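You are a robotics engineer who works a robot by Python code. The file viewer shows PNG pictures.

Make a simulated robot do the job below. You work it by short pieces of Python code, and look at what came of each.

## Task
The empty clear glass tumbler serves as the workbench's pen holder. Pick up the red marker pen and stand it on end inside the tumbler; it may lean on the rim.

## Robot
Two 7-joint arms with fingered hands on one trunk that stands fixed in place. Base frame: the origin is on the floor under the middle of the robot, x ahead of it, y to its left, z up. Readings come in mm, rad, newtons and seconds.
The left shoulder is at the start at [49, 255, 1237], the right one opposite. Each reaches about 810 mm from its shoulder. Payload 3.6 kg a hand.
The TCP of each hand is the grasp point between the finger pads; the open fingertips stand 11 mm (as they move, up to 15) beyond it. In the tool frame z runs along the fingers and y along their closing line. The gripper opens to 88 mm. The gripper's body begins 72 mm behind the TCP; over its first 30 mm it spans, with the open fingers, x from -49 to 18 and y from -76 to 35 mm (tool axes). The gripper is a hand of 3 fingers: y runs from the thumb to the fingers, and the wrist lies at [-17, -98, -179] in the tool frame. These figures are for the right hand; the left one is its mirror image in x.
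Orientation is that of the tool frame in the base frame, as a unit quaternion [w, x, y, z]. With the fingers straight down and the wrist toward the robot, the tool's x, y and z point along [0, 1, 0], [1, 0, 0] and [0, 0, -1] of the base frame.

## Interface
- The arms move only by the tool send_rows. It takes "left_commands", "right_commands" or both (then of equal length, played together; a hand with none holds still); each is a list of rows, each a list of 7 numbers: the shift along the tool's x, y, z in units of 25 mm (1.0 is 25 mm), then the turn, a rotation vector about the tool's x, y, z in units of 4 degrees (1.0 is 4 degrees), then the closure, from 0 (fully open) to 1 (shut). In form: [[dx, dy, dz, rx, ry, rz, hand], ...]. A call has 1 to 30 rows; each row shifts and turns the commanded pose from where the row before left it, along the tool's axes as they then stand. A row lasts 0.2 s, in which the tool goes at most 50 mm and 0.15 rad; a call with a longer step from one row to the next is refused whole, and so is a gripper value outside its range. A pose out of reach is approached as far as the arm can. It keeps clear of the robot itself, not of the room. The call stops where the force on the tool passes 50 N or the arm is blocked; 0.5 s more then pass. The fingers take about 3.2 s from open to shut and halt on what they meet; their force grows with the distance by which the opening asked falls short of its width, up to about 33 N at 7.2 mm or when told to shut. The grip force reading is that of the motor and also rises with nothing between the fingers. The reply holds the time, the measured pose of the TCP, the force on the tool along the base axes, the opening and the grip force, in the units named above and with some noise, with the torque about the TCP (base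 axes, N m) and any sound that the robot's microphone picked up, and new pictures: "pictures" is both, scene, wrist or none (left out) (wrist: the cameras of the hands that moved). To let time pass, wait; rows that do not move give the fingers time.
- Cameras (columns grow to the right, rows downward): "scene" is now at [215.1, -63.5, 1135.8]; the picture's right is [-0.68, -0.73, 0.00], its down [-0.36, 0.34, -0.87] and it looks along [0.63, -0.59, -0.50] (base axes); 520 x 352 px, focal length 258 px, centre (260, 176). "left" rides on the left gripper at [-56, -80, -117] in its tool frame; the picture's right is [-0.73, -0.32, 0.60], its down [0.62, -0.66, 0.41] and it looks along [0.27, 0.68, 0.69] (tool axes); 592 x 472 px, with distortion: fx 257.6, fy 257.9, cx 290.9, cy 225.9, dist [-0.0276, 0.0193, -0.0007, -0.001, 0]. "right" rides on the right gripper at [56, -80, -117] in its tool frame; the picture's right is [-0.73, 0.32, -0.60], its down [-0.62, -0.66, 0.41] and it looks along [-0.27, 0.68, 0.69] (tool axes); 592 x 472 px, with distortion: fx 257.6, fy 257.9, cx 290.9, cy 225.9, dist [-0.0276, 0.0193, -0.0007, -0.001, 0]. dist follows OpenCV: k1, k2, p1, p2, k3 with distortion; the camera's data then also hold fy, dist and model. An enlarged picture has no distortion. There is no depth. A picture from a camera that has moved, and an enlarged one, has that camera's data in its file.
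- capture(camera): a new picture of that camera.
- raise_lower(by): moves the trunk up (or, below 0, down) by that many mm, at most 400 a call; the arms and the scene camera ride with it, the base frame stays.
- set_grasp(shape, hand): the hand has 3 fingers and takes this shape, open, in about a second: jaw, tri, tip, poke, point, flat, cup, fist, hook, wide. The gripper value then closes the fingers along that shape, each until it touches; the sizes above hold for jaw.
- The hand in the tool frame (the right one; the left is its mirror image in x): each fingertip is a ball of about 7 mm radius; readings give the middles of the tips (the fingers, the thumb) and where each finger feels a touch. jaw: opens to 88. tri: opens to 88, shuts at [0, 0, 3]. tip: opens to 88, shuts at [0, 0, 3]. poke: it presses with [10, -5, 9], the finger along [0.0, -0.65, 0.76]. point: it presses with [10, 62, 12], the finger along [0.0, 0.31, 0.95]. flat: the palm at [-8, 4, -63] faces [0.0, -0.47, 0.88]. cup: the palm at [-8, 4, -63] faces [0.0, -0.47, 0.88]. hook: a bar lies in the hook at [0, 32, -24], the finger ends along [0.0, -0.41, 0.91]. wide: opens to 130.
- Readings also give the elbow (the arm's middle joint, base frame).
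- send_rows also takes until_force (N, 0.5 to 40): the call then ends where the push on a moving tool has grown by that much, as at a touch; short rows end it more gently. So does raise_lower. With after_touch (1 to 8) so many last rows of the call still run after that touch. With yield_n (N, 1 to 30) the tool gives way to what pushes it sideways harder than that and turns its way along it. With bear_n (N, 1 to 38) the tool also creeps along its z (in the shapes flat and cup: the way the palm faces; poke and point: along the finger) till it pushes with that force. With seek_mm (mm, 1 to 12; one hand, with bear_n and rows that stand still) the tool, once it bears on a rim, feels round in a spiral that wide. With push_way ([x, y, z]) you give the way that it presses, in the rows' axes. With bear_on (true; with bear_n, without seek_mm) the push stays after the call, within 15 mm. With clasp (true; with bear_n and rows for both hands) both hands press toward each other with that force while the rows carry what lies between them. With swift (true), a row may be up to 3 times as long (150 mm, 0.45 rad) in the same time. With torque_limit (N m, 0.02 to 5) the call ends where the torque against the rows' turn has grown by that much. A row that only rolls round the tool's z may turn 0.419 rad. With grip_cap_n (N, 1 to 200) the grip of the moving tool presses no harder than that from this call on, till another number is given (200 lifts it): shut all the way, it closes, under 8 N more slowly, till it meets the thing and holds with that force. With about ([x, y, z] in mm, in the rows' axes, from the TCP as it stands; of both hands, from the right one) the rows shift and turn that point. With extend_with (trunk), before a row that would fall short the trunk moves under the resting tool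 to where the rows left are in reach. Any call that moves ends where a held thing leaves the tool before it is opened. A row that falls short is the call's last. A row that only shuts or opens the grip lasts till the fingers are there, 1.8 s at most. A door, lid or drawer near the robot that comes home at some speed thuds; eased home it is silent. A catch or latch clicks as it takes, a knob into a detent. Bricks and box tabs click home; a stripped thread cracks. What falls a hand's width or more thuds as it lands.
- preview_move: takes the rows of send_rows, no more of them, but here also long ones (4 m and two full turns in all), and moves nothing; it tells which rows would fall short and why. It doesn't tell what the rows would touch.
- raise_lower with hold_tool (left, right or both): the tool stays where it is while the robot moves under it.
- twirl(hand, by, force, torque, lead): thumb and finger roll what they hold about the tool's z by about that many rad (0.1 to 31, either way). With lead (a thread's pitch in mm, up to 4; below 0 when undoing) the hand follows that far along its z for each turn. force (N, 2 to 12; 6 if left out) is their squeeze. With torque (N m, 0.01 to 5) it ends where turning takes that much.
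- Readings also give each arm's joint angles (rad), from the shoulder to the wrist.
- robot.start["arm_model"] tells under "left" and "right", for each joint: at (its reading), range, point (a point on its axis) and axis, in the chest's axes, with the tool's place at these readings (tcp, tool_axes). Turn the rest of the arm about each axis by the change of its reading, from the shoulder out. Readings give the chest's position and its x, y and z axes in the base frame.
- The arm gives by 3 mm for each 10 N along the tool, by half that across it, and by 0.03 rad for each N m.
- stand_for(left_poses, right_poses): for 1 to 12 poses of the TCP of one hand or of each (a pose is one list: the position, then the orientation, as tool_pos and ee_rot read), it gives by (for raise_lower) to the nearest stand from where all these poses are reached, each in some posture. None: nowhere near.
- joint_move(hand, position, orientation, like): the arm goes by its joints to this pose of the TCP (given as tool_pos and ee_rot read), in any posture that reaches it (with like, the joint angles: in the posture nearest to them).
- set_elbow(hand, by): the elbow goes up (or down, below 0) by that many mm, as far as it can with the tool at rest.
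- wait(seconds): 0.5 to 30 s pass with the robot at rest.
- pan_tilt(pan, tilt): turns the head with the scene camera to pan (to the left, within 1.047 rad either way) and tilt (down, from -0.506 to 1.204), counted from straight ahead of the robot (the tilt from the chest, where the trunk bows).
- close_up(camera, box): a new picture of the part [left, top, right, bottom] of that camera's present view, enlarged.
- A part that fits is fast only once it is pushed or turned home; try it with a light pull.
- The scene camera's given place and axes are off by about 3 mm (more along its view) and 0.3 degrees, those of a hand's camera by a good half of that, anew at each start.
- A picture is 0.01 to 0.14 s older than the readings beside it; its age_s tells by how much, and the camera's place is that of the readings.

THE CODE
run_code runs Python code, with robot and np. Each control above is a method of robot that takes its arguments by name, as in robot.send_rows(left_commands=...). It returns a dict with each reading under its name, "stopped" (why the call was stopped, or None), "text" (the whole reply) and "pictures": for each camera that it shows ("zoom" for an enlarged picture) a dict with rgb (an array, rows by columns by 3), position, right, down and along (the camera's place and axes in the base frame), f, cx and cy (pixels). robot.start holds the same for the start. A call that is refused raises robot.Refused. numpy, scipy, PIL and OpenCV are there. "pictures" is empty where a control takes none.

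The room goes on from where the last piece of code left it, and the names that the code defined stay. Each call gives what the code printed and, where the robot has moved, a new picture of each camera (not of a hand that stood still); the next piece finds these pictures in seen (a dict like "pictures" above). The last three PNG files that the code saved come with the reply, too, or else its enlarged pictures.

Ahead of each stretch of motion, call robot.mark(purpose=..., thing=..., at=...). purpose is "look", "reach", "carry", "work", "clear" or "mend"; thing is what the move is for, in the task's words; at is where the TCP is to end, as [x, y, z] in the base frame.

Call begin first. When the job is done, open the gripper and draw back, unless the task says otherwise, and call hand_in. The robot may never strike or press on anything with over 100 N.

Request:
begin()

```text
The code runs in /workdir/runs/start0.
t: 0.0
left_tool_pos: [412.0, -29.2, 1291.8]
left_ee_rot: [-0.001, 0.706, 0.708, 0.0]
left_wrist_force: [-0.3, 0.3, 0.6]
left_moment: [0.01, -0.02, 0.04]
left_opening: 87.4
left_gripper_force: 0.1
left_shape: jaw
left_fingertips: [[-10.3, 51.3, 2.6], [10.9, 50.2, 2.6], [-0.2, -51.1, 1.4]]
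left_joint angles: [2.161, 0.134, -1.328, 1.689, -1.677, 1.808, -1.614]
left_elbow: [315.7, 265.7, 1398.3]
right_tool_pos: [331.0, -465.7, 1252.0]
right_ee_rot: [0.0, 0.707, 0.707, 0.0]
right_wrist_force: [-0.4, -0.2, 0.2]
right_moment: [-0.03, 0.03, 0.0]
right_opening: 87.7
right_gripper_force: 0.1
right_shape: jaw
right_fingertips: [[9.6, 50.9, 2.4], [-10.4, 51.3, 2.9], [-0.9, -50.4, 0.8]]
right_joint angles: [0.204, 1.389, 0.796, 2.094, 1.567, -1.883, 0.41]
right_elbow: [74.3, -568.2, 1203.0]
trunk travel left (down, up): [-380.0, 378.0]
chest position: [31.9, -2.4, 1238.3]
chest axes: [[0.997, 0.0005, -0.0769], [-0.0004, 1.0, 0.0014], [0.0769, -0.0014, 0.997]]
head pan, tilt: [-0.754, 0.518]
at 0 s; pictures: scene, right, left
```

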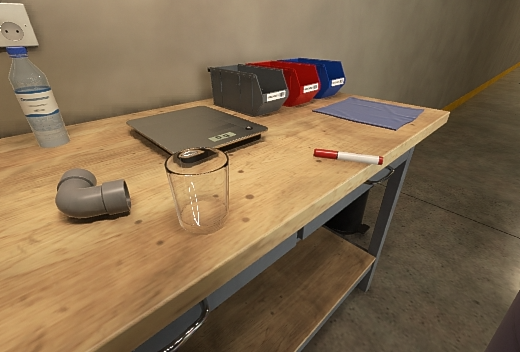

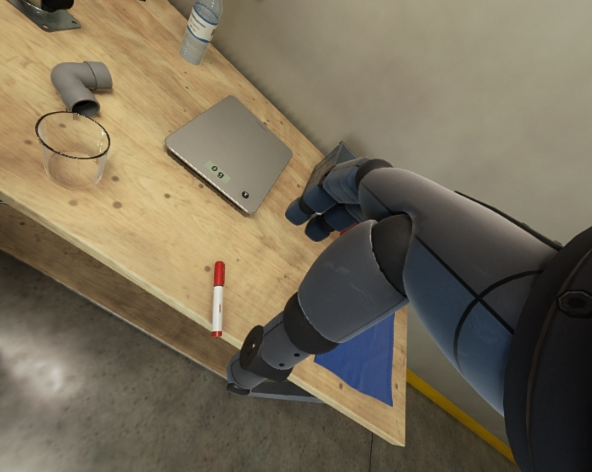

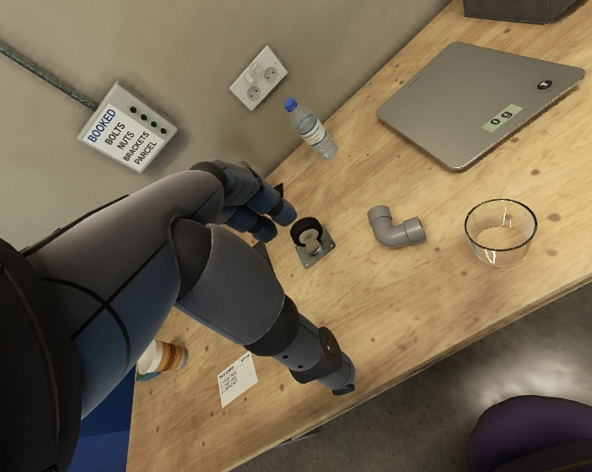

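```python
from PIL import Image
s=robot.start
print(s.keys())
for k,p in s['pictures'].items():
    print(k,{a:(b if a!='rgb' else b.shape) for a,b in p.items()})
print(s['arm_model'])
z1=robot.close_up(camera='scene',box=[295,120,405,195])
z2=robot.close_up(camera='scene',box=[130,135,270,245])
z3=robot.close_up(camera='right',box=[160,245,280,350])
for i,z in enumerate([z1,z2,z3]):
    p=z['pictures']['zoom']
    print({a:(b if a!='rgb' else b.shape) for a,b in p.items()})
    Image.fromarray(p['rgb']).save(f'z{i}.png')
```

```text
dict_keys(['stopped', 'text', 't', 'left_tool_pos', 'left_ee_rot', 'left_wrist_force', 'left_moment', 'left_opening', 'left_gripper_force', 'left_shape', 'left_fingertips', 'left_joint angles', 'left_elbow', 'right_tool_pos', 'right_ee_rot', 'right_wrist_force', 'right_moment', 'right_opening', 'right_gripper_force', 'right_shape', 'right_fingertips', 'right_joint angles', 'right_elbow', 'trunk travel left (down, up)', 'chest position', 'chest axes', 'head pan, tilt', 'pictures', 'arm_model'])
scene {'position': array([ 215.1,  -63.5, 1135.8]), 'right': array([-6.842e-01, -7.293e-01,  6.000e-04]), 'down': array([-0.3632,  0.3401, -0.8674]), 'along': array([ 0.6324, -0.5937, -0.4976]), 'f': 258.4, 'cx': 260.0, 'cy': 176.0, 'age_s': 0.048, 'rgb': (352, 520, 3)}
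right {'position': array([ 250. , -411.3, 1369.9]), 'right': array([ 0.3189, -0.7348,  0.5986]), 'down': array([-0.6654, -0.6234, -0.4108]), 'along': array([ 0.675 , -0.2672, -0.6877]), 'f': 257.6, 'cx': 290.9, 'cy': 225.9, 'fy': 257.9, 'dist': array([-0.0276,  0.0193, -0.0007, -0.001 ,  0.    ]), 'model': 'radial', 'age_s': 0.047, 'rgb': (472, 592, 3)}
left {'position': array([ 333.2,  -85.8, 1410.8]), 'right': array([-0.3191, -0.7343, -0.599 ]), 'down': array([-0.6661,  0.6234, -0.4095]), 'along': array([ 0.6741,  0.2684, -0.6881]), 'f': 257.6, 'cx': 290.9, 'cy': 225.9, 'fy': 257.9, 'dist': array([-0.0276,  0.0193, -0.0007, -0.001 ,  0.    ]), 'model': 'radial', 'age_s': 0.054, 'rgb': (472, 592, 3)}
{'left': {'at': [2.16054, 0.13369, -1.32802, 1.68878, -1.67726, 1.80816, -1.61426], 'range': [[-1.15192, 2.96706], [-0.40143, 2.56563], [-2.56563, 2.56563], [0.03491, 2.51327], [-2.86234, 2.86234], [-2.00713, 2.00713], [-3.00197, 3.00197]], 'point': [[17.0, 188.4, 0.4], [17.0, 256.4, 0.3], [94.0, 268.9, 52.1], [272.8, 270.2, 180.8], [285.1, 181.3, 216.7], [260.9, -8.8, 257.1], [297.3, -8.9, 215.9]], 'axis': [[-0.0001, -1.0, 0.0014], [-0.5581, 0.0013, 0.8298], [-0.8224, -0.134, -0.5529], [0.5683, -0.2394, -0.7872], [0.1236, 0.9707, -0.206], [0.7485, 0.0451, 0.6616], [-0.6623, 0.0011, 0.7492]], 'slides': [False, False, False, False, False, False, False], 'tcp': [372.4, -25.8, 86.3], 'tool_axes': [[-0.0005, 1.0, -0.0019], [0.9969, 0.0007, 0.0781], [0.0781, -0.0019, -0.9969]]}, 'right': {'at': [0.20403, 1.38998, 0.79639, 2.09492, 1.56748, -1.88408, 0.41085], 'range': [[-1.15192, 2.96706], [-0.40143, 2.56563], [-2.56563, 2.56563], [0.03491, 2.51327], [-2.86234, 2.86234], [-2.00713, 2.00713], [-3.00197, 3.00197]], 'point': [[16.9, -184.8, 0.9], [16.9, -252.8, 1.0], [20.4, -344.9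, -15.3], [44.1, -563.5, -29.2], [94.4, -555.0, 52.9], [182.4, -480.2, 211.1], [218.8, -480.3, 169.9]], 'axis': [[-0.0001, -1.0, 0.0014], [-0.9788, -0.0002, -0.2049], [0.0368, -0.9839, -0.1747], [-0.8407, -0.1249, 0.527], [0.4494, 0.3821, 0.8075], [0.2994, -0.916, 0.2668], [0.6622, -0.0018, -0.7493]], 'slides': [False, False, False, False, False, False, False], 'tcp': [293.9, -463.9, 40.3], 'tool_axes': [[-0.0001, 1.0, -0.0025], [0.997, 0.0003, 0.0779], [0.0779, -0.0025, -0.997]]}}
{'position': array([ 215.1,  -63.5, 1135.8]), 'right': array([-6.842e-01, -7.293e-01,  6.000e-04]), 'down': array([-0.3632,  0.3401, -0.8674]), 'along': array([ 0.6324, -0.5937, -0.4976]), 'f': 1212.7, 'cx': -162.4, 'cy': 262.8, 'age_s': 0.048, 'rgb': (352, 520, 3)}
{'position': array([ 215.1,  -63.5, 1135.8]), 'right': array([-6.842e-01, -7.293e-01,  6.000e-04]), 'down': array([-0.3632,  0.3401, -0.8674]), 'along': array([ 0.6324, -0.5937, -0.4976]), 'f': 826.8, 'cx': 452.0, 'cy': 131.2, 'age_s': 0.048, 'rgb': (352, 520, 3)}
{'position': array([ 250. , -411.3, 1369.9]), 'right': array([ 0.3189, -0.7348,  0.5986]), 'down': array([-0.6654, -0.6234, -0.4108]), 'along': array([ 0.675 , -0.2672, -0.6877]), 'f': 1156.3, 'cx': 616.4, 'cy': -85.6, 'age_s': 0.047, 'rgb': (476, 592, 3)}
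at 0 s; pictures: z0.png, z1.png, z2.png
```

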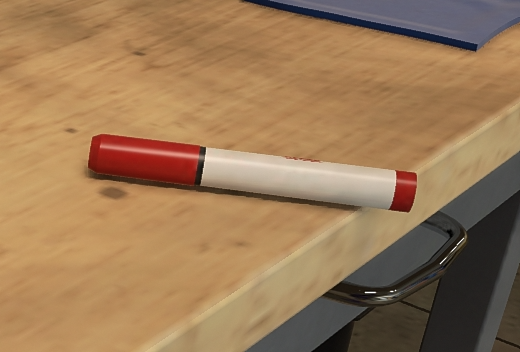

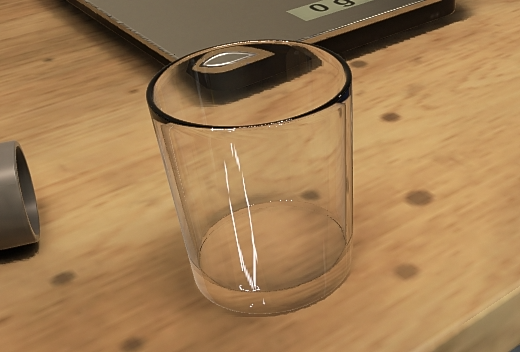

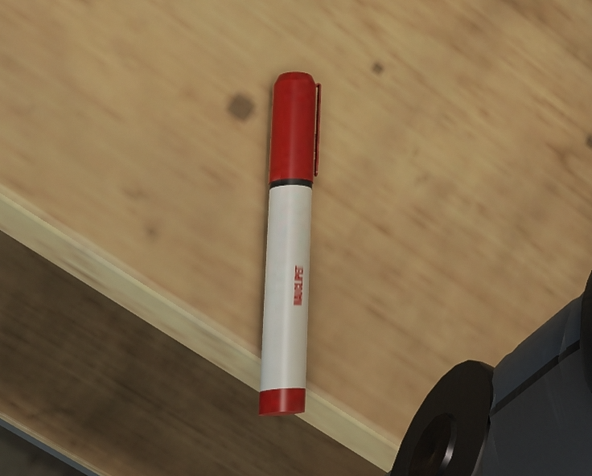

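```python
import cv2
from scipy.spatial.transform import Rotation as Rot
def ray(p,u,v):
    if 'dist' in p:
        K=np.array([[p['f'],0,p['cx']],[0,p['fy'],p['cy']],[0,0,1]])
        x,y=cv2.undistortPoints(np.array([[[u,v]]],float),K,np.array(p['dist']))[0,0]
    else:
        x,y=(u-p['cx'])/p['f'],(v-p['cy'])/p['f']
    d=p['right']*x+p['down']*y+p['along']
    return np.array(p['position'],float),d/np.linalg.norm(d)
def tri(*rs):
    A=np.zeros((3,3));b=np.zeros(3)
    for o,d in rs:
        M=np.eye(3)-np.outer(d,d);A+=M;b+=M@o
    X=np.linalg.solve(A,b)
    return X,[round(float(np.linalg.norm(np.cross(X-o,d))),1) for o,d in rs]
def proj(p,X):
    X=np.atleast_2d(X)-p['position']
    c=np.stack([X@p['right'],X@p['down'],X@p['along']],1)
    if 'dist' in p:
        K=np.array([[p['f'],0,p['cx']],[0,p['fy'],p['cy']],[0,0,1]])
        return cv2.projectPoints(c,np.zeros(3),np.zeros(3),K,np.array(p['dist']))[0][:,0]
    return c[:,:2]/c[:,2:]*p['f']+[p['cx'],p['cy']]
def onz(r,z):
    o,d=r;return o+d*(z-o[2])/d[2]
np.set_printoptions(precision=3,suppress=True)
P1,P2,P3=[z['pictures']['zoom'] for z in (z1,z2,z3)]
print('cap end',tri(ray(P1,91,153.5),ray(P3,294,75)))
print('band',tri(ray(P1,201,166),ray(P3,291,185)))
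print('tail',tri(ray(P1,414,192),ray(P3,282,412)))
print('knot',tri(ray(P1,113,192),ray(P3,240,106)))
print('knot2',tri(ray(P1,71,130),ray(P3,377,68)))
z4=robot.close_up(camera='right',box=[15,95,135,200])
z5=robot.close_up(camera='left',box=[445,185,555,280])
P4,P5=[z['pictures']['zoom'] for z in (z4,z5)]
for i,p in enumerate([P4,P5]):
    print({a:(b if a!='rgb' else b.shape) for a,b in p.items()})
    Image.fromarray(p['rgb']).save(f'z{i}.png')
```

```text
cap end (array([ 500.144, -486.961,  907.282]), [0.3, 0.3])
band (array([ 458.682, -511.527,  907.256]), [0.0, 0.0])
tail (array([ 382.774, -555.307,  906.968]), [0.5, 0.5])
knot (array([ 478.652, -476.239,  899.053]), [0.3, 0.3])
knot2 (array([ 533.945, -519.009,  898.025]), [0.3, 0.3])
{'position': array([ 250. , -411.3, 1369.9]), 'right': array([ 0.319, -0.735,  0.599]), 'down': array([-0.665, -0.623, -0.411]), 'along': array([ 0.675, -0.267, -0.688]), 'f': 1158.2, 'cx': 1270.3, 'cy': 591.8, 'age_s': 0.047, 'rgb': (476, 592, 3)}
{'position': array([ 333.2,  -85.8, 1410.8]), 'right': array([-0.319, -0.734, -0.599]), 'down': array([-0.666,  0.623, -0.409]), 'along': array([ 0.674,  0.268, -0.688]), 'f': 1276.6, 'cx': -751.0, 'cy': 204.2, 'age_s': 0.054, 'rgb': (476, 592, 3)}
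at 0 s; pictures: z0.png, z1.png
```

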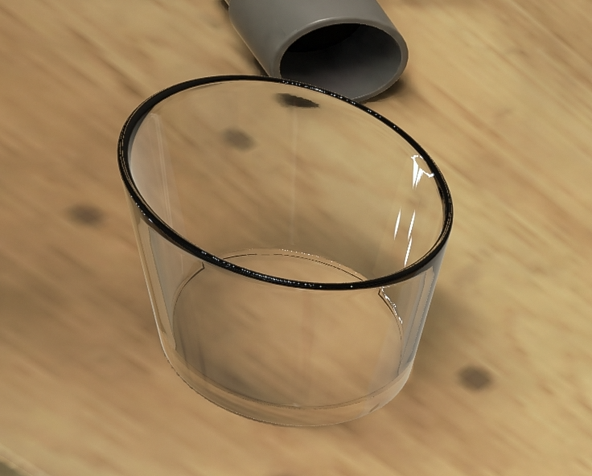

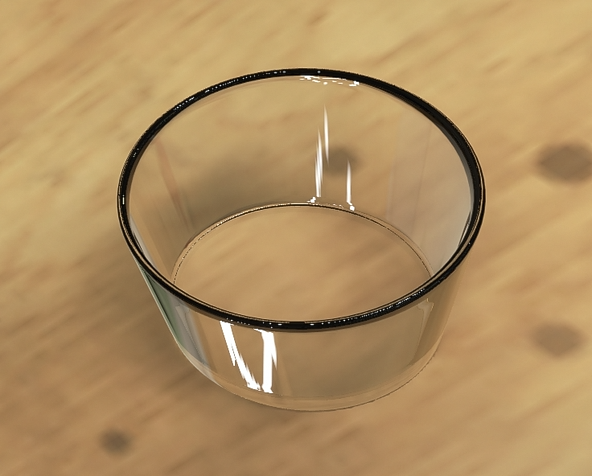

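```python
from scipy.optimize import least_squares
obs=[(P2,[(147,92),(353,78),(250,40.5),(215,128),(160,118),(300,117),(170,62),(330,54)]),
     (P4,[(118,152),(453,208),(230,74.5),(330,290),(160,91),(410,277),(400,128),(170,241)]),
     (P5,[(118,200),(487,195),(300,68),(300,332),(170,108),(440,106),(170,291),(440,284)])]
def res(x,obs):
    r=[]
    for p,pts in obs:
        for u,v in pts:
            q=onz(ray(p,u,v),x[2]);r.append(np.hypot(q[0]-x[0],q[1]-x[1])-x[3])
    return r
f=least_squares(res,[450,-200,990,40],args=(obs,));print(f.x,np.round(f.fun,1))
rim=f.x
for p,pts in [(P2,[(265,316),(220,306),(320,302),(350,268)]),(P4,[(310,426),(220,406),(380,407),(170,364)]),(P5,[(310,411),(220,384),(400,388)])]:
    for u,v in pts:
        q=onz(ray(p,u,v),898.5);print(q,np.hypot(*(q[:2]-rim[:2])))
for z in (905,908,911):
  print(z,[round(float(np.hypot(*(onz(ray(p,u,v),z)[:2]-rim[:2]))),1) for p,u,v in [(P2,265,292),(P2,270,201),(P4,310,407),(P4,280,254),(P5,300,204),(P5,310,397)]])
# widths
for a,b in [((269,210),(311,210)),((272,130),(314,130)),((260,400),(305,400))]:
    print(np.linalg.norm(onz(ray(P3,*a),907)-onz(ray(P3,*b),907)), np.linalg.norm(np.cross(ray(P3,*a)[1],ray(P3,*b)[1]))*np.linalg.norm(onz(ray(P3,*a),907)-P3['position']))
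# bench edge
for uv in [(0,185),(200,310),(400,435)]: print(onz(ray(P3,*uv),898.5))
for uv in [(150,352),(520,112)]: print(onz(ray(P1,*uv),898.5))
S=s['pictures']['scene'];Rr=s['pictures']['right'];L=s['pictures']['left']
print('scale',[tri(ray(S,*a),ray(Rr,*b)) for a,b in [((128,122),(232,95)),((202,106),(293,151)),((267,128),(251,213)),((180,157),(165,143))]])
print('pipe',tri(ray(S,129,197),ray(Rr,86,107)))
print('bin',[onz(ray(S,*a),898.5) for a in [(255,117),(283,108),(214,104),(292,107),(320,98)]])
print('cloth',[onz(ray(S,*a),898.5) for a in [(313,111),(397,130),(423,110),(352,97)]])
print('bottle',onz(ray(S,53,142),898.5))
```

```text
[ 482.695 -205.13   991.514   39.872] [-1.7  0.9 -0.7 -1.3  0.3 -0.6 -0.4 -2.1  0.3 -0.2  1.1 -0.4  0.8  0.3
  0.4  1.1 -0.  -0.1  0.7  0.4  0.8  1.1 -0.3 -0.3]
[ 457.326 -184.528  898.5  ] 32.68090805578357
[ 475.549 -173.991  898.5  ] 31.94876931827609
[ 448.796 -206.188  898.5  ] 33.91551725544431
[ 458.145 -229.1    898.5  ] 34.31190597398349
[ 461.92  -230.615  898.5  ] 32.87987292884201
[ 449.367 -209.262  898.5  ] 33.58312945014243
[ 483.473 -238.339  898.5  ] 33.217858278694294
[ 451.667 -189.358  898.5  ] 34.80734872970414
[ 456.333 -184.351  898.5  ] 33.566675920071525
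[ 477.149 -172.073  898.5  ] 33.51870475904462
[ 448.822 -206.758  898.5  ] 33.91301819610435
905 [25.2, 42.6, 28.9, 36.6, 36.3, 31.0]
908 [28.8, 38.1, 30.7, 34.4, 35.0, 31.9]
911 [32.3, 33.6, 32.5, 32.2, 33.7, 32.9]
18.27323895597205 16.74781554042798
18.92855766097261 17.275402100731014
18.19296748408505 16.73474144767082
[ 399.285 -420.439  898.5  ]
[ 400.166 -508.79   898.5  ]
[ 401.153 -607.751  898.5  ]
[ 396.667 -383.379  898.5  ]
[ 393.384 -701.16   898.5  ]
scale [(array([ 921.045, -256.306,  927.536]), [3.5, 3.5]), (array([ 933.303, -485.093,  924.994]), [3.0, 3.0]), (array([ 635.177, -482.045,  927.294]), [1.2, 1.2]), (array([ 636.955, -255.074,  924.033]), [1.7, 1.7])]
pipe (array([ 579.034, -136.   ,  922.565]), [4.5, 4.5])
bin [array([ 792.244, -584.143,  898.5  ]), array([ 802.948, -722.759,  898.5  ]), array([1007.966, -581.296,  898.5  ]), array([ 790.403, -754.977,  898.5  ]), array([ 802.399, -935.342,  898.5  ])]
cloth [array([ 710.822, -767.74 ,  898.5  ]), array([ 446.472, -783.915,  898.5  ]), array([  467.808, -1045.347,   898.5  ]), array([  725.922, -1041.87 ,   898.5  ])]
bottle [974.246 -97.011 898.5  ]
at 0 s; pictures: none, as the robot has not moved
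```

```python
from scipy.spatial.transform import Slerp
def q2R(q): return Rot.from_quat([q[1],q[2],q[3],q[0]]).as_matrix()
def R2q(R):
    q=Rot.from_matrix(R).as_quat();return [q[3],q[0],q[1],q[2]]
def pose(r): return np.array(r['right_tool_pos'],float),q2R(r['right_ee_rot'])
def rows_from(p0,R0,poses,cs):
    rows=[];p,R=p0,R0
    for (p1,R1),c in zip(poses,cs):
        dp=R.T@(p1-p)/25; dr=np.degrees(Rot.from_matrix(R.T@R1).as_rotvec())/4
        rows.append([float(v) for v in (*dp,*dr,c)]);p,R=p1,R1
    return rows
def ease(t): return t*t*(3-2*t)
def bez(P,t):
    P=[np.array(a,float) for a in P]
    while len(P)>1: P=[a*(1-t)+b*t for a,b in zip(P[:-1],P[1:])]
    return P[0]
def slerp(R0,R1,t): return R0@Rot.from_rotvec(Rot.from_matrix(R0.T@R1).as_rotvec()*t).as_matrix()
def stepmax(rows):
    a=np.array(rows);return np.linalg.norm(a[:,:3],axis=1).max()*25,np.radians(np.linalg.norm(a[:,3:6],axis=1).max()*4)
def show(r):
    for k in ['stopped','t','right_tool_pos','right_ee_rot','right_wrist_force','right_moment','right_opening','right_gripper_force','right_fingertips','right_joint angles','right_elbow']:
        print(k,r.get(k))
    for k in r:
        if 'touch' in k or 'sound' in k: print(k,r[k])
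up=np.array([0,0,1.])
cap=np.array([500.1,-487.0,907.3]);tail=np.array([382.8,-555.3,907.0])
d=cap-tail;d[2]=0;d/=np.linalg.norm(d)
Rg=np.column_stack([d,np.cross(-up,d),-up])
G=tail+115*d;G[2]=914
def Rplace(head,phi):
    h=np.array([np.cos(np.radians(head)),np.sin(np.radians(head)),0]);c,s_=np.cos(np.radians(phi)),np.sin(np.radians(phi))
    x=up*c+h*s_;z=h*c-up*s_
    return np.column_stack([x,np.cross(z,x),z]),h
p0,R0=pose(s)
H=G+[0,0,45]
N=16
poses=[(bez([p0,p0+[70,-15,-60],H+[0,0,130],H],ease((i+1)/N)),slerp(R0,Rg,ease(min(1,(i+1)/(N-1))))) for i in range(N)]
rows1=rows_from(p0,R0,poses,[0.56*min(1,(i+1)/12) for i in range(N)])
print(G,stepmax(rows1))
print(robot.preview_move(right_commands=rows1)['text'])
for head in (35,50,62,75):
    Rp,h=Rplace(head,18)
    T=np.array([rim[0],rim[1],914])-17*h+115*Rp[:,0]
    ps=[(H,Rg),(G,Rg),(G+[0,0,80],Rg),(T+[0,0,110],Rp),(T,Rp)]
    print(head,T,robot.preview_move(right_commands=rows_from(p0,R0,ps,[0.5]*5))['text'])
```

```text
[ 482.181 -497.434  914.   ] (np.float64(32.573323441882316), np.float64(0.10419713871594342))
every row is in reach
right fingertips at the last pose, as now bent (base frame): [[515.0, -537.0, 958.0], [497.0, -547.0, 958.0], [455.0, -454.0, 960.0]]
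35 [ 497.88  -194.498 1023.371] every row is in reach
right fingertips at the last pose, as now bent (base frame): [[530.0, -233.0, 1033.0], [525.0, -237.0, 1014.0], [468.0, -153.0, 1024.0]]
50 [ 494.611 -190.93  1023.371] every row is in reach
right fingertips at the last pose, as now bent (base frame): [[536.0, -220.0, 1033.0], [532.0, -224.0, 1014.0], [454.0, -158.0, 1025.0]]
62 [ 491.398 -188.763 1023.371] every row is in reach
right fingertips at the last pose, as now bent (base frame): [[538.0, -208.0, 1033.0], [535.0, -213.0, 1014.0], [445.0, -165.0, 1025.0]]
75 [ 487.493 -187.225 1023.371] every row is in reach
right fingertips at the last pose, as now bent (base frame): [[537.0, -195.0, 1033.0], [535.0, -201.0, 1014.0], [437.0, -174.0, 1025.0]]
at 0 s; pictures: scene
```

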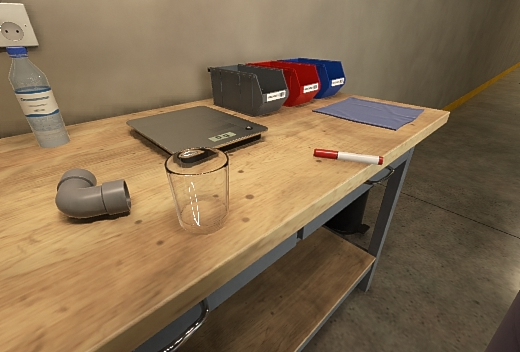

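```python
robot.mark(purpose="reach",thing="red marker pen",at=[float(v) for v in G])
r=robot.send_rows(right_commands=rows1,pictures='both')
show(r);print(r['text'])
cmd=(H.copy(),Rg.copy())
W=r['pictures']['right'];S=r['pictures']['scene']
print(proj(W,[cap,tail,G,H]),proj(S,[cap,tail,G,H]))
```

```text
stopped None
t 4.4
right_tool_pos [479.9, -498.3, 961.5]
right_ee_rot [0.0, 0.965, 0.262, 0.0]
right_wrist_force [-0.1, 0.2, 0.9]
right_moment [0.01, -0.01, 0.02]
right_opening 39.1
right_gripper_force 0.0
right_fingertips [[10.2, 25.6, 2.7], [-10.2, 26.5, 2.6], [-0.3, -27.0, 1.8]]
right_joint angles [-0.873, 2.103, 0.403, 1.831, 0.997, -1.073, 2.016]
right_elbow [199.5, -516.4, 1314.2]
t: 4.4
left_tool_pos: [412.0, -29.2, 1291.5]
left_ee_rot: [-0.001, 0.706, 0.708, 0.0]
left_wrist_force: [-0.6, 0.2, 1.1]
left_moment: [0.01, -0.04, 0.06]
left_opening: 87.4
left_gripper_force: 0.2
left_shape: jaw
left_fingertips: [[-10.3, 51.3, 2.6], [10.9, 50.2, 2.6], [-0.2, -51.1, 1.4]]
left_joint angles: [2.161, 0.133, -1.328, 1.689, -1.676, 1.81, -1.613]
left_elbow: [315.7, 265.7, 1398.3]
right_tool_pos: [479.9, -498.3, 961.5]
right_ee_rot: [0.0, 0.965, 0.262, 0.0]
right_wrist_force: [-0.1, 0.2, 0.9]
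right_moment: [0.01, -0.01, 0.02]
right_opening: 39.1
right_gripper_force: 0.0
right_shape: jaw
right_fingertips: [[10.2, 25.6, 2.7], [-10.2, 26.5, 2.6], [-0.3, -27.0, 1.8]]
right_joint angles: [-0.873, 2.103, 0.403, 1.831, 0.997, -1.073, 2.016]
right_elbow: [199.5, -516.4, 1314.2]
right joints allow a turn about the tool's z of: [1.396, -1.047]
trunk travel left (down, up): [-380.0, 378.0]
chest position: [32.9, -0.7, 1237.3]
chest axes: [[0.997, 0.0001, -0.0774], [0.0, 1.0, 0.0013], [0.0774, -0.0012, 0.997]]
head pan, tilt: [-0.754, 0.518]
[[216.216 279.213]
 [346.104 370.023]
 [243.782 293.397]
 [280.019 275.7  ]] [[313.987 152.609]
 [383.204 161.025]
 [324.411 150.872]
 [327.242 130.164]]
at 4 s; pictures: scene, right
```

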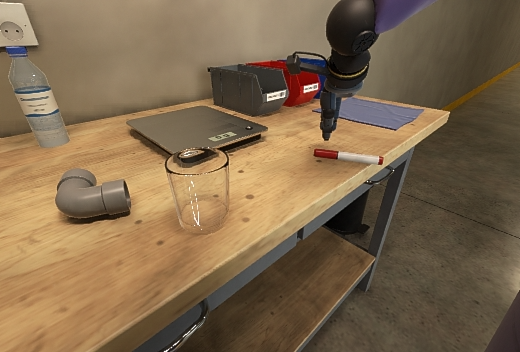

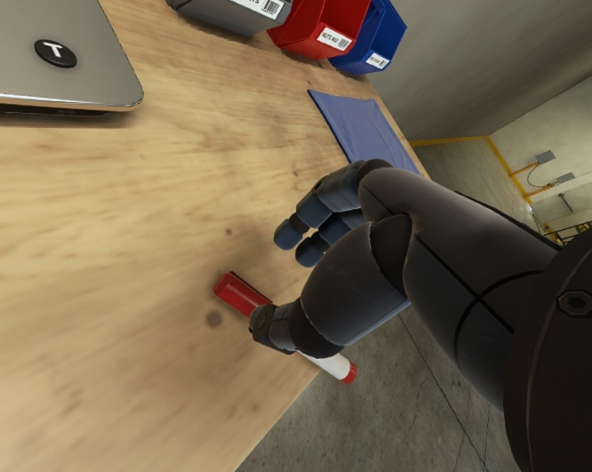

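```python
za=robot.close_up(camera='right',box=[195,245,375,395])
zb=robot.close_up(camera='scene',box=[250,45,420,175])
A,B=za['pictures']['zoom'],zb['pictures']['zoom']
print(za['text'])
def mark_img(p,pts,fn):
    im=np.ascontiguousarray(p['rgb']).copy()
    for u,v in proj(p,pts): cv2.circle(im,(int(round(u)),int(round(v))),2,(0,255,0),-1)
    Image.fromarray(im).save(fn)
p,R=pose(r)
tips=[p+R@np.array(t) for t in r['right_fingertips']]
mark_img(A,[cap,tail,[478.65,-476.24,899],[533.9,-519,898]]+tips,'a.png')
mark_img(B,[cap,tail]+tips+[p+R@np.array(t) for t in [(-47,0,-72),(-47,0,-50),(-47,0,-110)]],'b.png')
print(proj(A,[cap,tail,[478.65,-476.24,899]]))
print(A['position'],W['position'])
```

```text
3.14 times; it has an f, cx and cy of its own
[[ 79.131 107.71 ]
 [488.999 395.875]
 [ 65.225 226.204]]
[ 487.9 -400.9 1078.4] [ 487.9 -400.9 1078.4]
at 4 s; pictures: a.png, b.png
```

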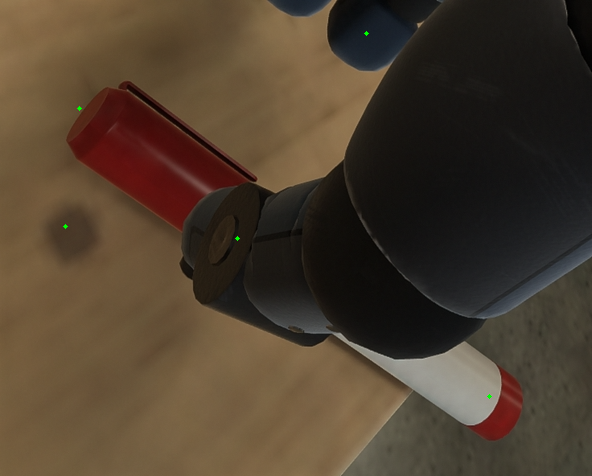

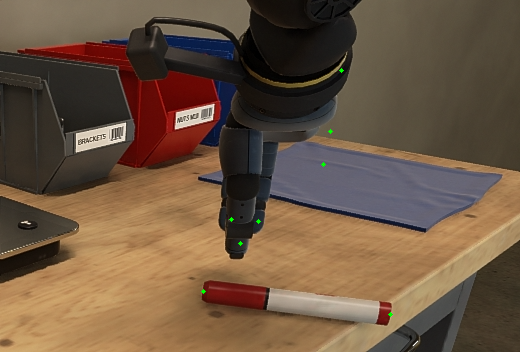

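```python
print('knot',tri(ray(P1,113,192),ray(A,73,233)),tri(ray(P3,240,106),ray(A,73,233)))
print('cap',tri(ray(P1,91,153.5),ray(A,88,114)),tri(ray(P3,294,75),ray(A,88,114)))
print('tail',tri(ray(P1,414,192),ray(A,496,408)),tri(ray(P3,282,412),ray(A,496,408)))
for z in (907,908.5):
    for uv in [(88,114),(496,408),(485,397),(100,125)]:
        q=onz(ray(A,*uv),z);print(z,q,R.T@(q-p))
# silhouette of cap, thumb side
for uv in [(80,161),(180,229),(440,407),(480,351)]:
    o,dd=ray(A,*uv);n=np.cross(dd,d);n/=np.linalg.norm(n);print(uv,(cap-o)@n)
print(R,Rg)
```

```text
knot (array([ 477.432, -475.747,  900.166]), [1.1, 1.1]) (array([ 476.758, -475.846,  902.15 ]), [0.1, 0.1])
cap (array([ 498.686, -487.154,  907.769]), [1.1, 1.1]) (array([ 497.782, -485.942,  912.081]), [0.2, 0.2])
tail (array([ 381.635, -552.171,  909.404]), [1.0, 1.0]) (array([ 381.06 , -553.926,  909.599]), [0.7, 0.7])
907 [ 497.987 -488.373  907.   ] [20.623  0.583 54.5  ]
907 [ 379.227 -555.454  907.   ] [-115.754   -1.607   54.5  ]
907 [ 383.536 -553.822  907.   ] [-111.212   -0.835   54.5  ]
907 [ 494.571 -489.784  907.   ] [16.963  0.073 54.5  ]
908.5 [ 497.898 -487.608  908.5  ] [20.934 -0.122 53.   ]
908.5 [ 380.178 -554.101  908.5  ] [-114.25    -2.293   53.   ]
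908.5 [ 384.449 -552.484  908.5  ] [-109.747   -1.528   53.   ]
908.5 [ 494.512 -489.006  908.5  ] [17.306 -0.628 53.   ]
(80, 161) 9.088057445802962
(180, 229) 9.083882285153976
(440, 407) 9.311418296519712
(480, 351) -7.885196251123428
[[ 0.863  0.506  0.   ]
 [ 0.506 -0.863  0.   ]
 [ 0.     0.    -1.   ]] [[ 0.864  0.503 -0.   ]
 [ 0.503 -0.864 -0.   ]
 [ 0.     0.    -1.   ]]
at 4 s; pictures: none, as the robot has not moved
```

```python
G=np.array([480.6,-497.8,911.8])
p,R=pose(r)
N=6
poses=[(p+(G-p)*ease((i+1)/N),R) for i in range(N)]
rows=rows_from(p,R,poses,[0.56,0.6,0.63,0.63,0.63,0.63])
robot.mark(purpose="reach",thing="red marker pen",at=[float(v) for v in G])
r=robot.send_rows(right_commands=rows)
show(r)
za=robot.close_up(camera='right',box=[215,190,375,330])
zb=robot.close_up(camera='scene',box=[295,110,405,185])
```

```text
stopped None
t 6.0
right_tool_pos [481.0, -497.5, 911.7]
right_ee_rot [0.0, 0.965, 0.262, 0.0]
right_wrist_force [1.2, 0.3, 1.5]
right_moment [-0.04, 0.02, -0.03]
right_opening 31.6
right_gripper_force 0.0
right_fingertips [[10.3, 23.9, 4.1], [-9.2, 24.3, 4.7], [0.0, -25.7, 2.1]]
right_joint angles [-1.026, 2.182, 0.382, 1.766, 0.927, -0.969, 2.161]
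right_elbow [228.7, -503.4, 1294.8]
right_touch [[8.5, 25.1, 11.9], [-10.1, 25.0, 12.7], None]
at 6 s; pictures: scene, right, 018_zoom.png, 019_zoom.png
```

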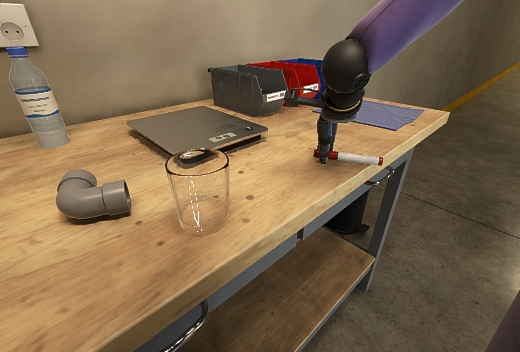

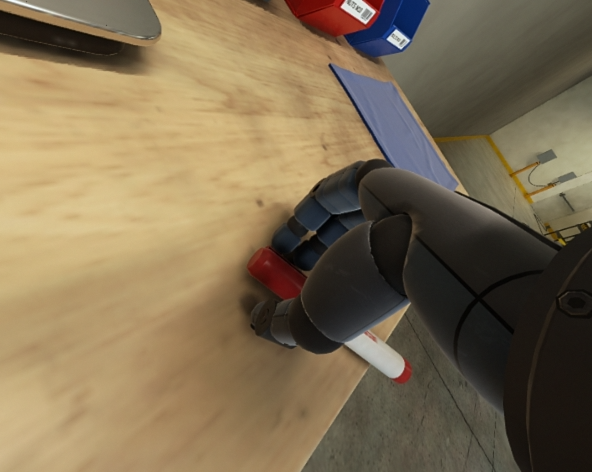

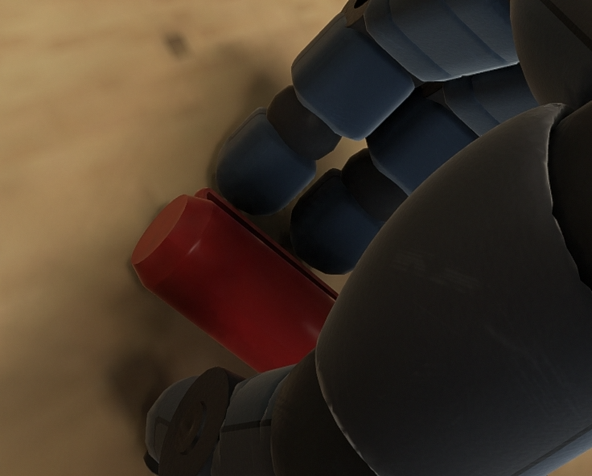

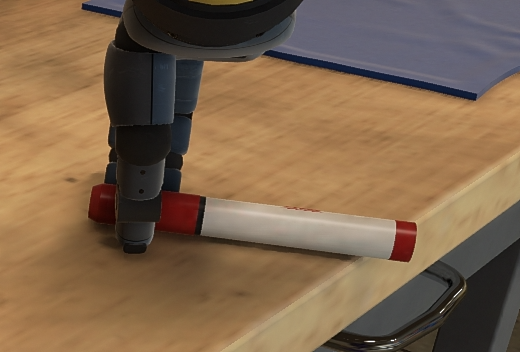

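```python
rows=[[0,0,-0.045,0,0,0,0.68],[0,0,0,0,0,0,0.76],[0,0,0,0,0,0,1.0]]
r=robot.send_rows(right_commands=rows,grip_cap_n=16)
show(r)
za=robot.close_up(camera='right',box=[215,190,375,330])
zb=robot.close_up(camera='scene',box=[295,110,405,185])
```

```text
stopped None
t 7.4
right_tool_pos [481.4, -497.8, 911.9]
right_ee_rot [0.0, 0.965, 0.262, 0.0]
right_wrist_force [-0.1, 0.5, -0.6]
right_moment [0.03, -0.05, 0.01]
right_opening 18.5
right_gripper_force 16.4
right_fingertips [[9.8, 15.4, 3.1], [-10.4, 15.9, 2.5], [1.1, -12.9, 1.0]]
right_joint angles [-1.026, 2.182, 0.382, 1.765, 0.929, -0.969, 2.157]
right_elbow [228.7, -503.4, 1294.8]
right_touch [[9.8, 9.7, 0.8], [-10.6, 10.9, 0.8], [-0.4, -7.1, 1.0]]
at 7 s; pictures: scene, right, 022_zoom.png, 023_zoom.png
```

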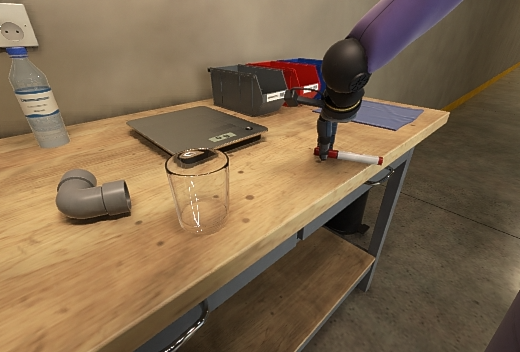

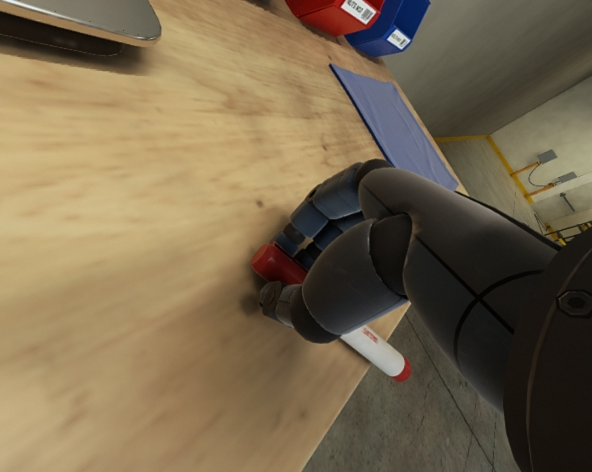

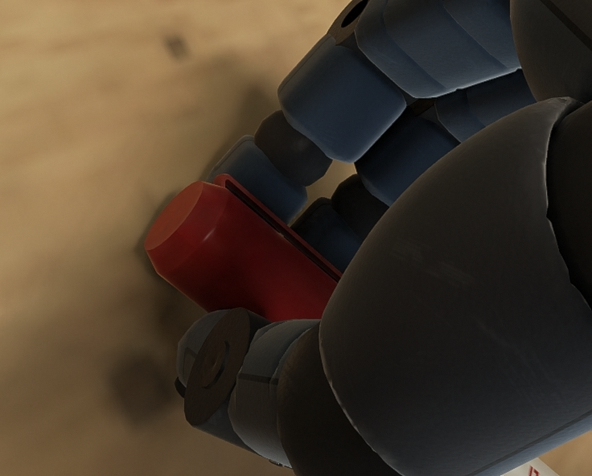

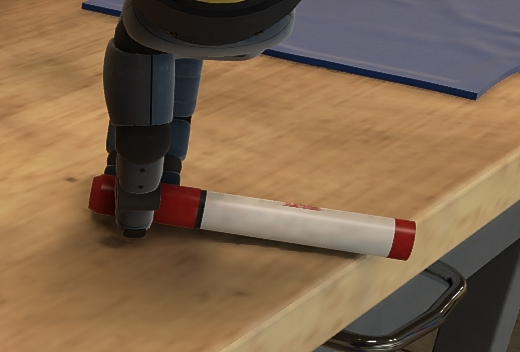

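```python
p,R=pose(r)
tail_t=np.array([-115.5,-1.0,3.0])
Rp,h=Rplace(58,24)
C=np.array([482.2,-205.1,0])
tl=C+4*h+[0,0,1015]
Hv=tl-Rp@tail_t
N=22
poses=[]
for i in range(N):
    t=(i+1)/N
    poses.append((bez([p,p+[0,0,170],Hv+[-10,-130,25],Hv],ease(t)),slerp(R,Rp,ease(np.clip((t-0.1)/0.85,0,1)))))
for a,b in poses:
    q=a+b@tail_t;print(a,q,round(np.hypot(*(q-C)[:2])))
rows2=rows_from(p,R,poses,[1.0]*N)
print(stepmax(rows2))
print(robot.preview_move(right_commands=rows2)['text'])
```

```text
[ 481.402 -497.778  914.954] [ 381.255 -555.327  911.954] 364
[ 481.428 -497.473  923.607] [ 381.281 -555.022  920.607] 364
[ 481.53  -496.269  936.955] [ 381.529 -554.031  933.261] 363
[ 481.776 -493.355  953.962] [ 382.376 -551.914  947.575] 361
[ 482.237 -487.896  973.536] [ 383.958 -547.671  962.65 ] 356
[ 482.972 -479.174  994.588] [ 386.437 -540.361  977.641] 349
[ 484.022 -466.698 1016.084] [ 389.962 -529.248  991.785] 337
[ 485.4   -450.272 1037.09 ] [ 394.64  -513.891 1004.449] 321
[ 487.095 -430.017 1056.803] [ 400.508 -494.194 1015.16 ] 300
[ 489.067 -406.364 1074.578] [ 407.515 -470.42  1023.622] 276
[ 491.255 -380.011 1089.942] [ 415.523 -443.161 1029.717] 247
[ 493.582 -351.855 1102.602] [ 424.306 -413.287 1033.485] 216
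[ 495.961 -322.912 1112.442] [ 433.569 -381.868 1035.101] 183
[ 498.304 -294.232 1119.518] [ 442.97  -350.084 1034.847] 150
[ 500.527 -266.816 1124.039] [ 452.145 -319.132 1033.086] 118
[ 502.561 -241.551 1126.351] [ 460.731 -290.146 1030.231] 88
[ 504.347 -219.162 1126.902] [ 468.387 -264.129 1026.727] 61
[ 505.847 -200.194 1126.214] [ 474.808 -241.918 1023.035] 38
[ 507.036 -185.028 1124.843] [ 479.726 -224.175 1019.62 ] 19
[ 507.9   -173.921 1123.335] [ 482.905 -211.416 1016.941] 6
[ 508.429 -167.074 1122.176] [ 484.139 -204.06  1015.441] 2
[ 508.61  -164.722 1121.735] [ 484.32  -201.708 1015.   ] 4
(np.float64(30.958825793974608), np.float64(0.09921643321124428))
right hand would fall short: row 21 (row 21: joint 1, 7 at its end (1 is at the shoulder); short by 8.0 mm and 0.017 rad; another posture of the arm reaches the last pose; with extend_with the robot looks for a place from which the rows are in reach)
right fingertips at the last pose, as now bent (base frame): [[525.0, -166.0, 1129.0], [521.0, -173.0, 1111.0], [499.0, -156.0, 1122.0]]
at 7 s; pictures: scene
```

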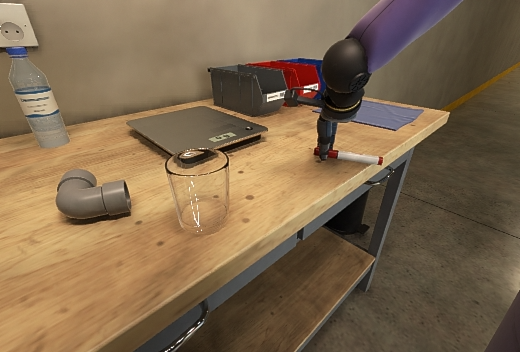

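```python
def carry(head,phi,N=22,t0=0.1,t1=0.95,mid=[-10,-130,25]):
    Rp,h=Rplace(head,phi)
    Hv=C+4*h+[0,0,1015]-Rp@tail_t
    poses=[]
    for i in range(N):
        t=(i+1)/N
        poses.append((bez([p,p+[0,0,170],Hv+mid,Hv],ease(t)),slerp(R,Rp,ease(np.clip((t-t0)/(t1-t0),0,1)))))
    F=C-18*h+[0,0,912]-Rp@tail_t
    ext=[(Hv+(F-Hv)*k/4,Rp) for k in range(1,5)]+[(F+(-Rp[:,2]*100+[0,0,50])*k/3,Rp) for k in range(1,4)]
    return poses,ext
for head in (20,30,40,50,65,75,85,95):
    a,b=carry(head,24)
    print(head,robot.preview_move(right_commands=rows_from(p,R,a+b,[1.0]*29))['text'].split('\n')[0])
am=s['arm_model']['right']
def fk(q,rd):
    Rm=np.eye(3);t=np.zeros(3);pts=[]
    for i in range(7):
        a=np.array(am['axis'][i]);a/=np.linalg.norm(a);pt=np.array(am['point'][i])
        pts.append(Rm@pt+t)
        Ri=Rot.from_rotvec(a*(q[i]-am['at'][i])).as_matrix()
        t=Rm@(pt-Ri@pt)+t;Rm=Rm@Ri
    Cx=np.array(rd['chest axes']).T;cp=np.array(rd['chest position'])
    return Cx@(Rm@np.array(am['tcp'])+t)+cp,Cx@Rm@np.array(am['tool_axes']).T,[Cx@x+cp for x in pts]
q0=np.array(r['right_joint angles']);print(fk(q0,r)[:2])
lo,hi=np.array(am['range']).T
def ik(P,Rt,q):
    def f(x):
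        a,b,_=fk(x,r);return np.r_[(a-P),300*Rot.from_matrix(b@Rt.T).as_rotvec(),3*(x-q)]
    o=least_squares(f,np.clip(q,lo+1e-3,hi-1e-3),bounds=(lo,hi));return o.x,np.linalg.norm(o.fun[:6])
for head in (30,45,58,75,90):
    a,b=carry(head,24);q=q0;print(head)
    for i,(P,Rt) in enumerate(a+b):
        q,e=ik(P,Rt,q)
        if i in(8,12,16,21,25,28):print(' ',i,q,round(e,1),fk(q,r)[2][3])
```

```text
20 right hand would fall short: row 17, 18, 19, 20, 21, 23, 24, 25, 26, 29 (row 17: joint 1, 7 at its end (1 is at the shoulder); short by 23.0 mm and 0.07 rad; the last pose is in reach with the trunk moved by 100.0 mm; with extend_with the robot looks for a place from which the rows are in reach)
30 right hand would fall short: row 17, 18, 19, 20, 21, 23, 24, 25, 26, 28, 29 (row 17: joint 1, 7 at its end (1 is at the shoulder); short by 6.0 mm and 0.017 rad; the last pose is in reach with the trunk moved by 100.0 mm; with extend_with the robot looks for a place from which the rows are in reach)
40 right hand would fall short: row 18, 19, 20, 21, 23, 24, 25, 26, 28, 29 (row 18: joint 1, 7 at its end (1 is at the shoulder); short by 5.0 mm and 0.017 rad; the last pose is in reach with the trunk moved by 100.0 mm; with extend_with the robot looks for a place from which the rows are in reach)
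50 right hand would fall short: row 20, 21, 23, 24, 25, 26, 29 (row 20: joint 1, 7 at its end (1 is at the shoulder); short by 13.0 mm and 0.035 rad; the last pose is in reach with the trunk moved by 50.0 mm; with extend_with the robot looks for a place from which the rows are in reach)
65 right hand would fall short: row 23, 24, 25, 26 (row 23: joint 1, 7 at its end (1 is at the shoulder); short by 23.0 mm and 0.0 rad; another posture of the arm reaches the last pose; with extend_with the robot looks for a place from which the rows are in reach)
75 right hand would fall short: row 23, 24, 25, 26 (row 23: joint 1, 7 at its end (1 is at the shoulder); short by 10.0 mm and 0.017 rad; another posture of the arm reaches the last pose; with extend_with the robot looks for a place from which the rows are in reach)
85 right hand would fall short: row 23, 24, 25, 26 (row 23: joint 1, 7 at its end (1 is at the shoulder); short by 10.0 mm and 0.017 rad; another posture of the arm reaches the last pose; with extend_with the robot looks for a place from which the rows are in reach)
95 every row is in reach
(array([ 478.86 , -497.35 ,  915.654]), array([[ 0.862,  0.508,  0.002],
       [ 0.508, -0.862, -0.001],
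       [ 0.001,  0.002, -1.   ]]))
30
  8 [-0.593  1.978  0.417  2.082  0.925 -1.106  2.203] 0.0 [ 152.978 -537.592 1327.918]
  12 [-0.674  2.051  0.604  2.285  0.709 -1.157  2.698] 0.0 [ 174.539 -524.798 1338.966]
  16 [-1.152  2.167  1.084  2.351  0.417 -1.41   3.002] 10.0 [ 238.43 -499.45 1292.4 ]
  21 [-1.152  2.264  1.139  2.312  0.441 -1.406  3.002] 56.2 [ 259.828 -478.786 1301.6  ]
  25 [-1.152  2.157  0.914  2.338  0.306 -1.236  3.002] 108.8 [ 235.503 -502.826 1286.944]
  28 [-1.152  1.961  0.993  2.513  0.237 -1.335  3.002] 67.2 [ 187.239 -534.999 1271.627]
45
  8 [-0.559  1.94   0.402  2.075  0.962 -1.05   2.088] 0.0 [ 143.361 -542.656 1322.302]
  12 [-0.62   1.956  0.573  2.277  0.744 -0.991  2.497] 0.0 [ 152.108 -538.964 1324.514]
  16 [-0.988  2.109  0.863  2.366  0.317 -1.098  3.002] 0.0 [ 214.338 -512.365 1309.311]
  21 [-1.152  2.182  1.054  2.346  0.275 -1.146  3.002] 29.8 [ 241.676 -496.813 1292.744]
  25 [-1.152  2.098  0.835  2.337  0.134 -0.999  3.002] 81.4 [ 220.771 -514.536 1279.771]
  28 [-1.152  1.774  0.848  2.513 -0.055 -0.982  3.002] 24.7 [ 134.892 -556.914 1249.278]
58
  8 [-0.528  1.909  0.387  2.064  1.008 -1.005  1.978] 0.0 [ 135.746 -546.395 1317.511]
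  12 [-0.567  1.886  0.539  2.253  0.837 -0.851  2.283] 0.0 [ 135.346 -547.729 1312.871]
  16 [-0.928  2.014  0.8    2.337  0.302 -0.805  2.865] 0.0 [ 188.504 -528.623 1303.993]
  21 [-1.152  2.112  0.986  2.327  0.128 -0.873  3.002] 11.3 [ 225.255 -510.592 1285.081]
  25 [-1.152  2.055  0.786  2.296  0.001 -0.76   3.002] 63.5 [ 209.758 -522.255 1274.725]
  28 [-1.074  1.625  0.825  2.458  0.021 -0.622  2.797] 0.1 [  91.905 -566.163 1236.571]
75
  8 [-0.491  1.874  0.369  2.045  1.087 -0.956  1.821] 0.0 [ 127.147 -550.357 1311.581]
  12 [-0.494  1.822  0.485  2.198  1.069 -0.697  1.924] 0.0 [ 119.524 -554.554 1301.586]
  16 [-0.944  1.907  0.833  2.252  0.505 -0.439  2.486] 0.0 [ 164.09  -543.186 1286.907]
  21 [-1.152  2.034  0.948  2.232 -0.012 -0.443  2.976] 0.0 [ 205.63  -524.383 1277.058]
  25 [-1.152  2.017  0.766  2.197 -0.138 -0.4    3.002] 52.2 [ 199.82  -528.507 1270.729]
  28 [-0.61   1.711  0.359  2.197 -0.096 -0.09   2.9  ] 0.3 [ 103.937 -563.297 1263.246]
90
  8 [-0.463  1.849  0.357  2.02   1.172 -0.924  1.67 ] 0.0 [ 121.227 -552.97  1306.94 ]
  12 [-0.457  1.793  0.457  2.128  1.383 -0.619  1.52 ] 0.0 [ 112.598 -557.279 1295.697]
  16 [-0.791  1.94   0.643  2.139  1.305 -0.129  1.628] 0.1 [ 162.08  -540.471 1304.599]
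  21 [-1.152  2.01   0.954  2.103 -0.039 -0.048  2.907] 0.7 [ 199.786 -527.976 1275.121]
  25 [-1.152  2.013  0.787  2.085 -0.221 -0.07   3.002] 55.1 [ 199.169 -528.839 1270.957]
  28 [-0.619  2.07   0.168  1.928  0.893  0.464  2.013] 0.0 [ 169.164 -527.348 1338.688]
at 7 s; pictures: scene
```

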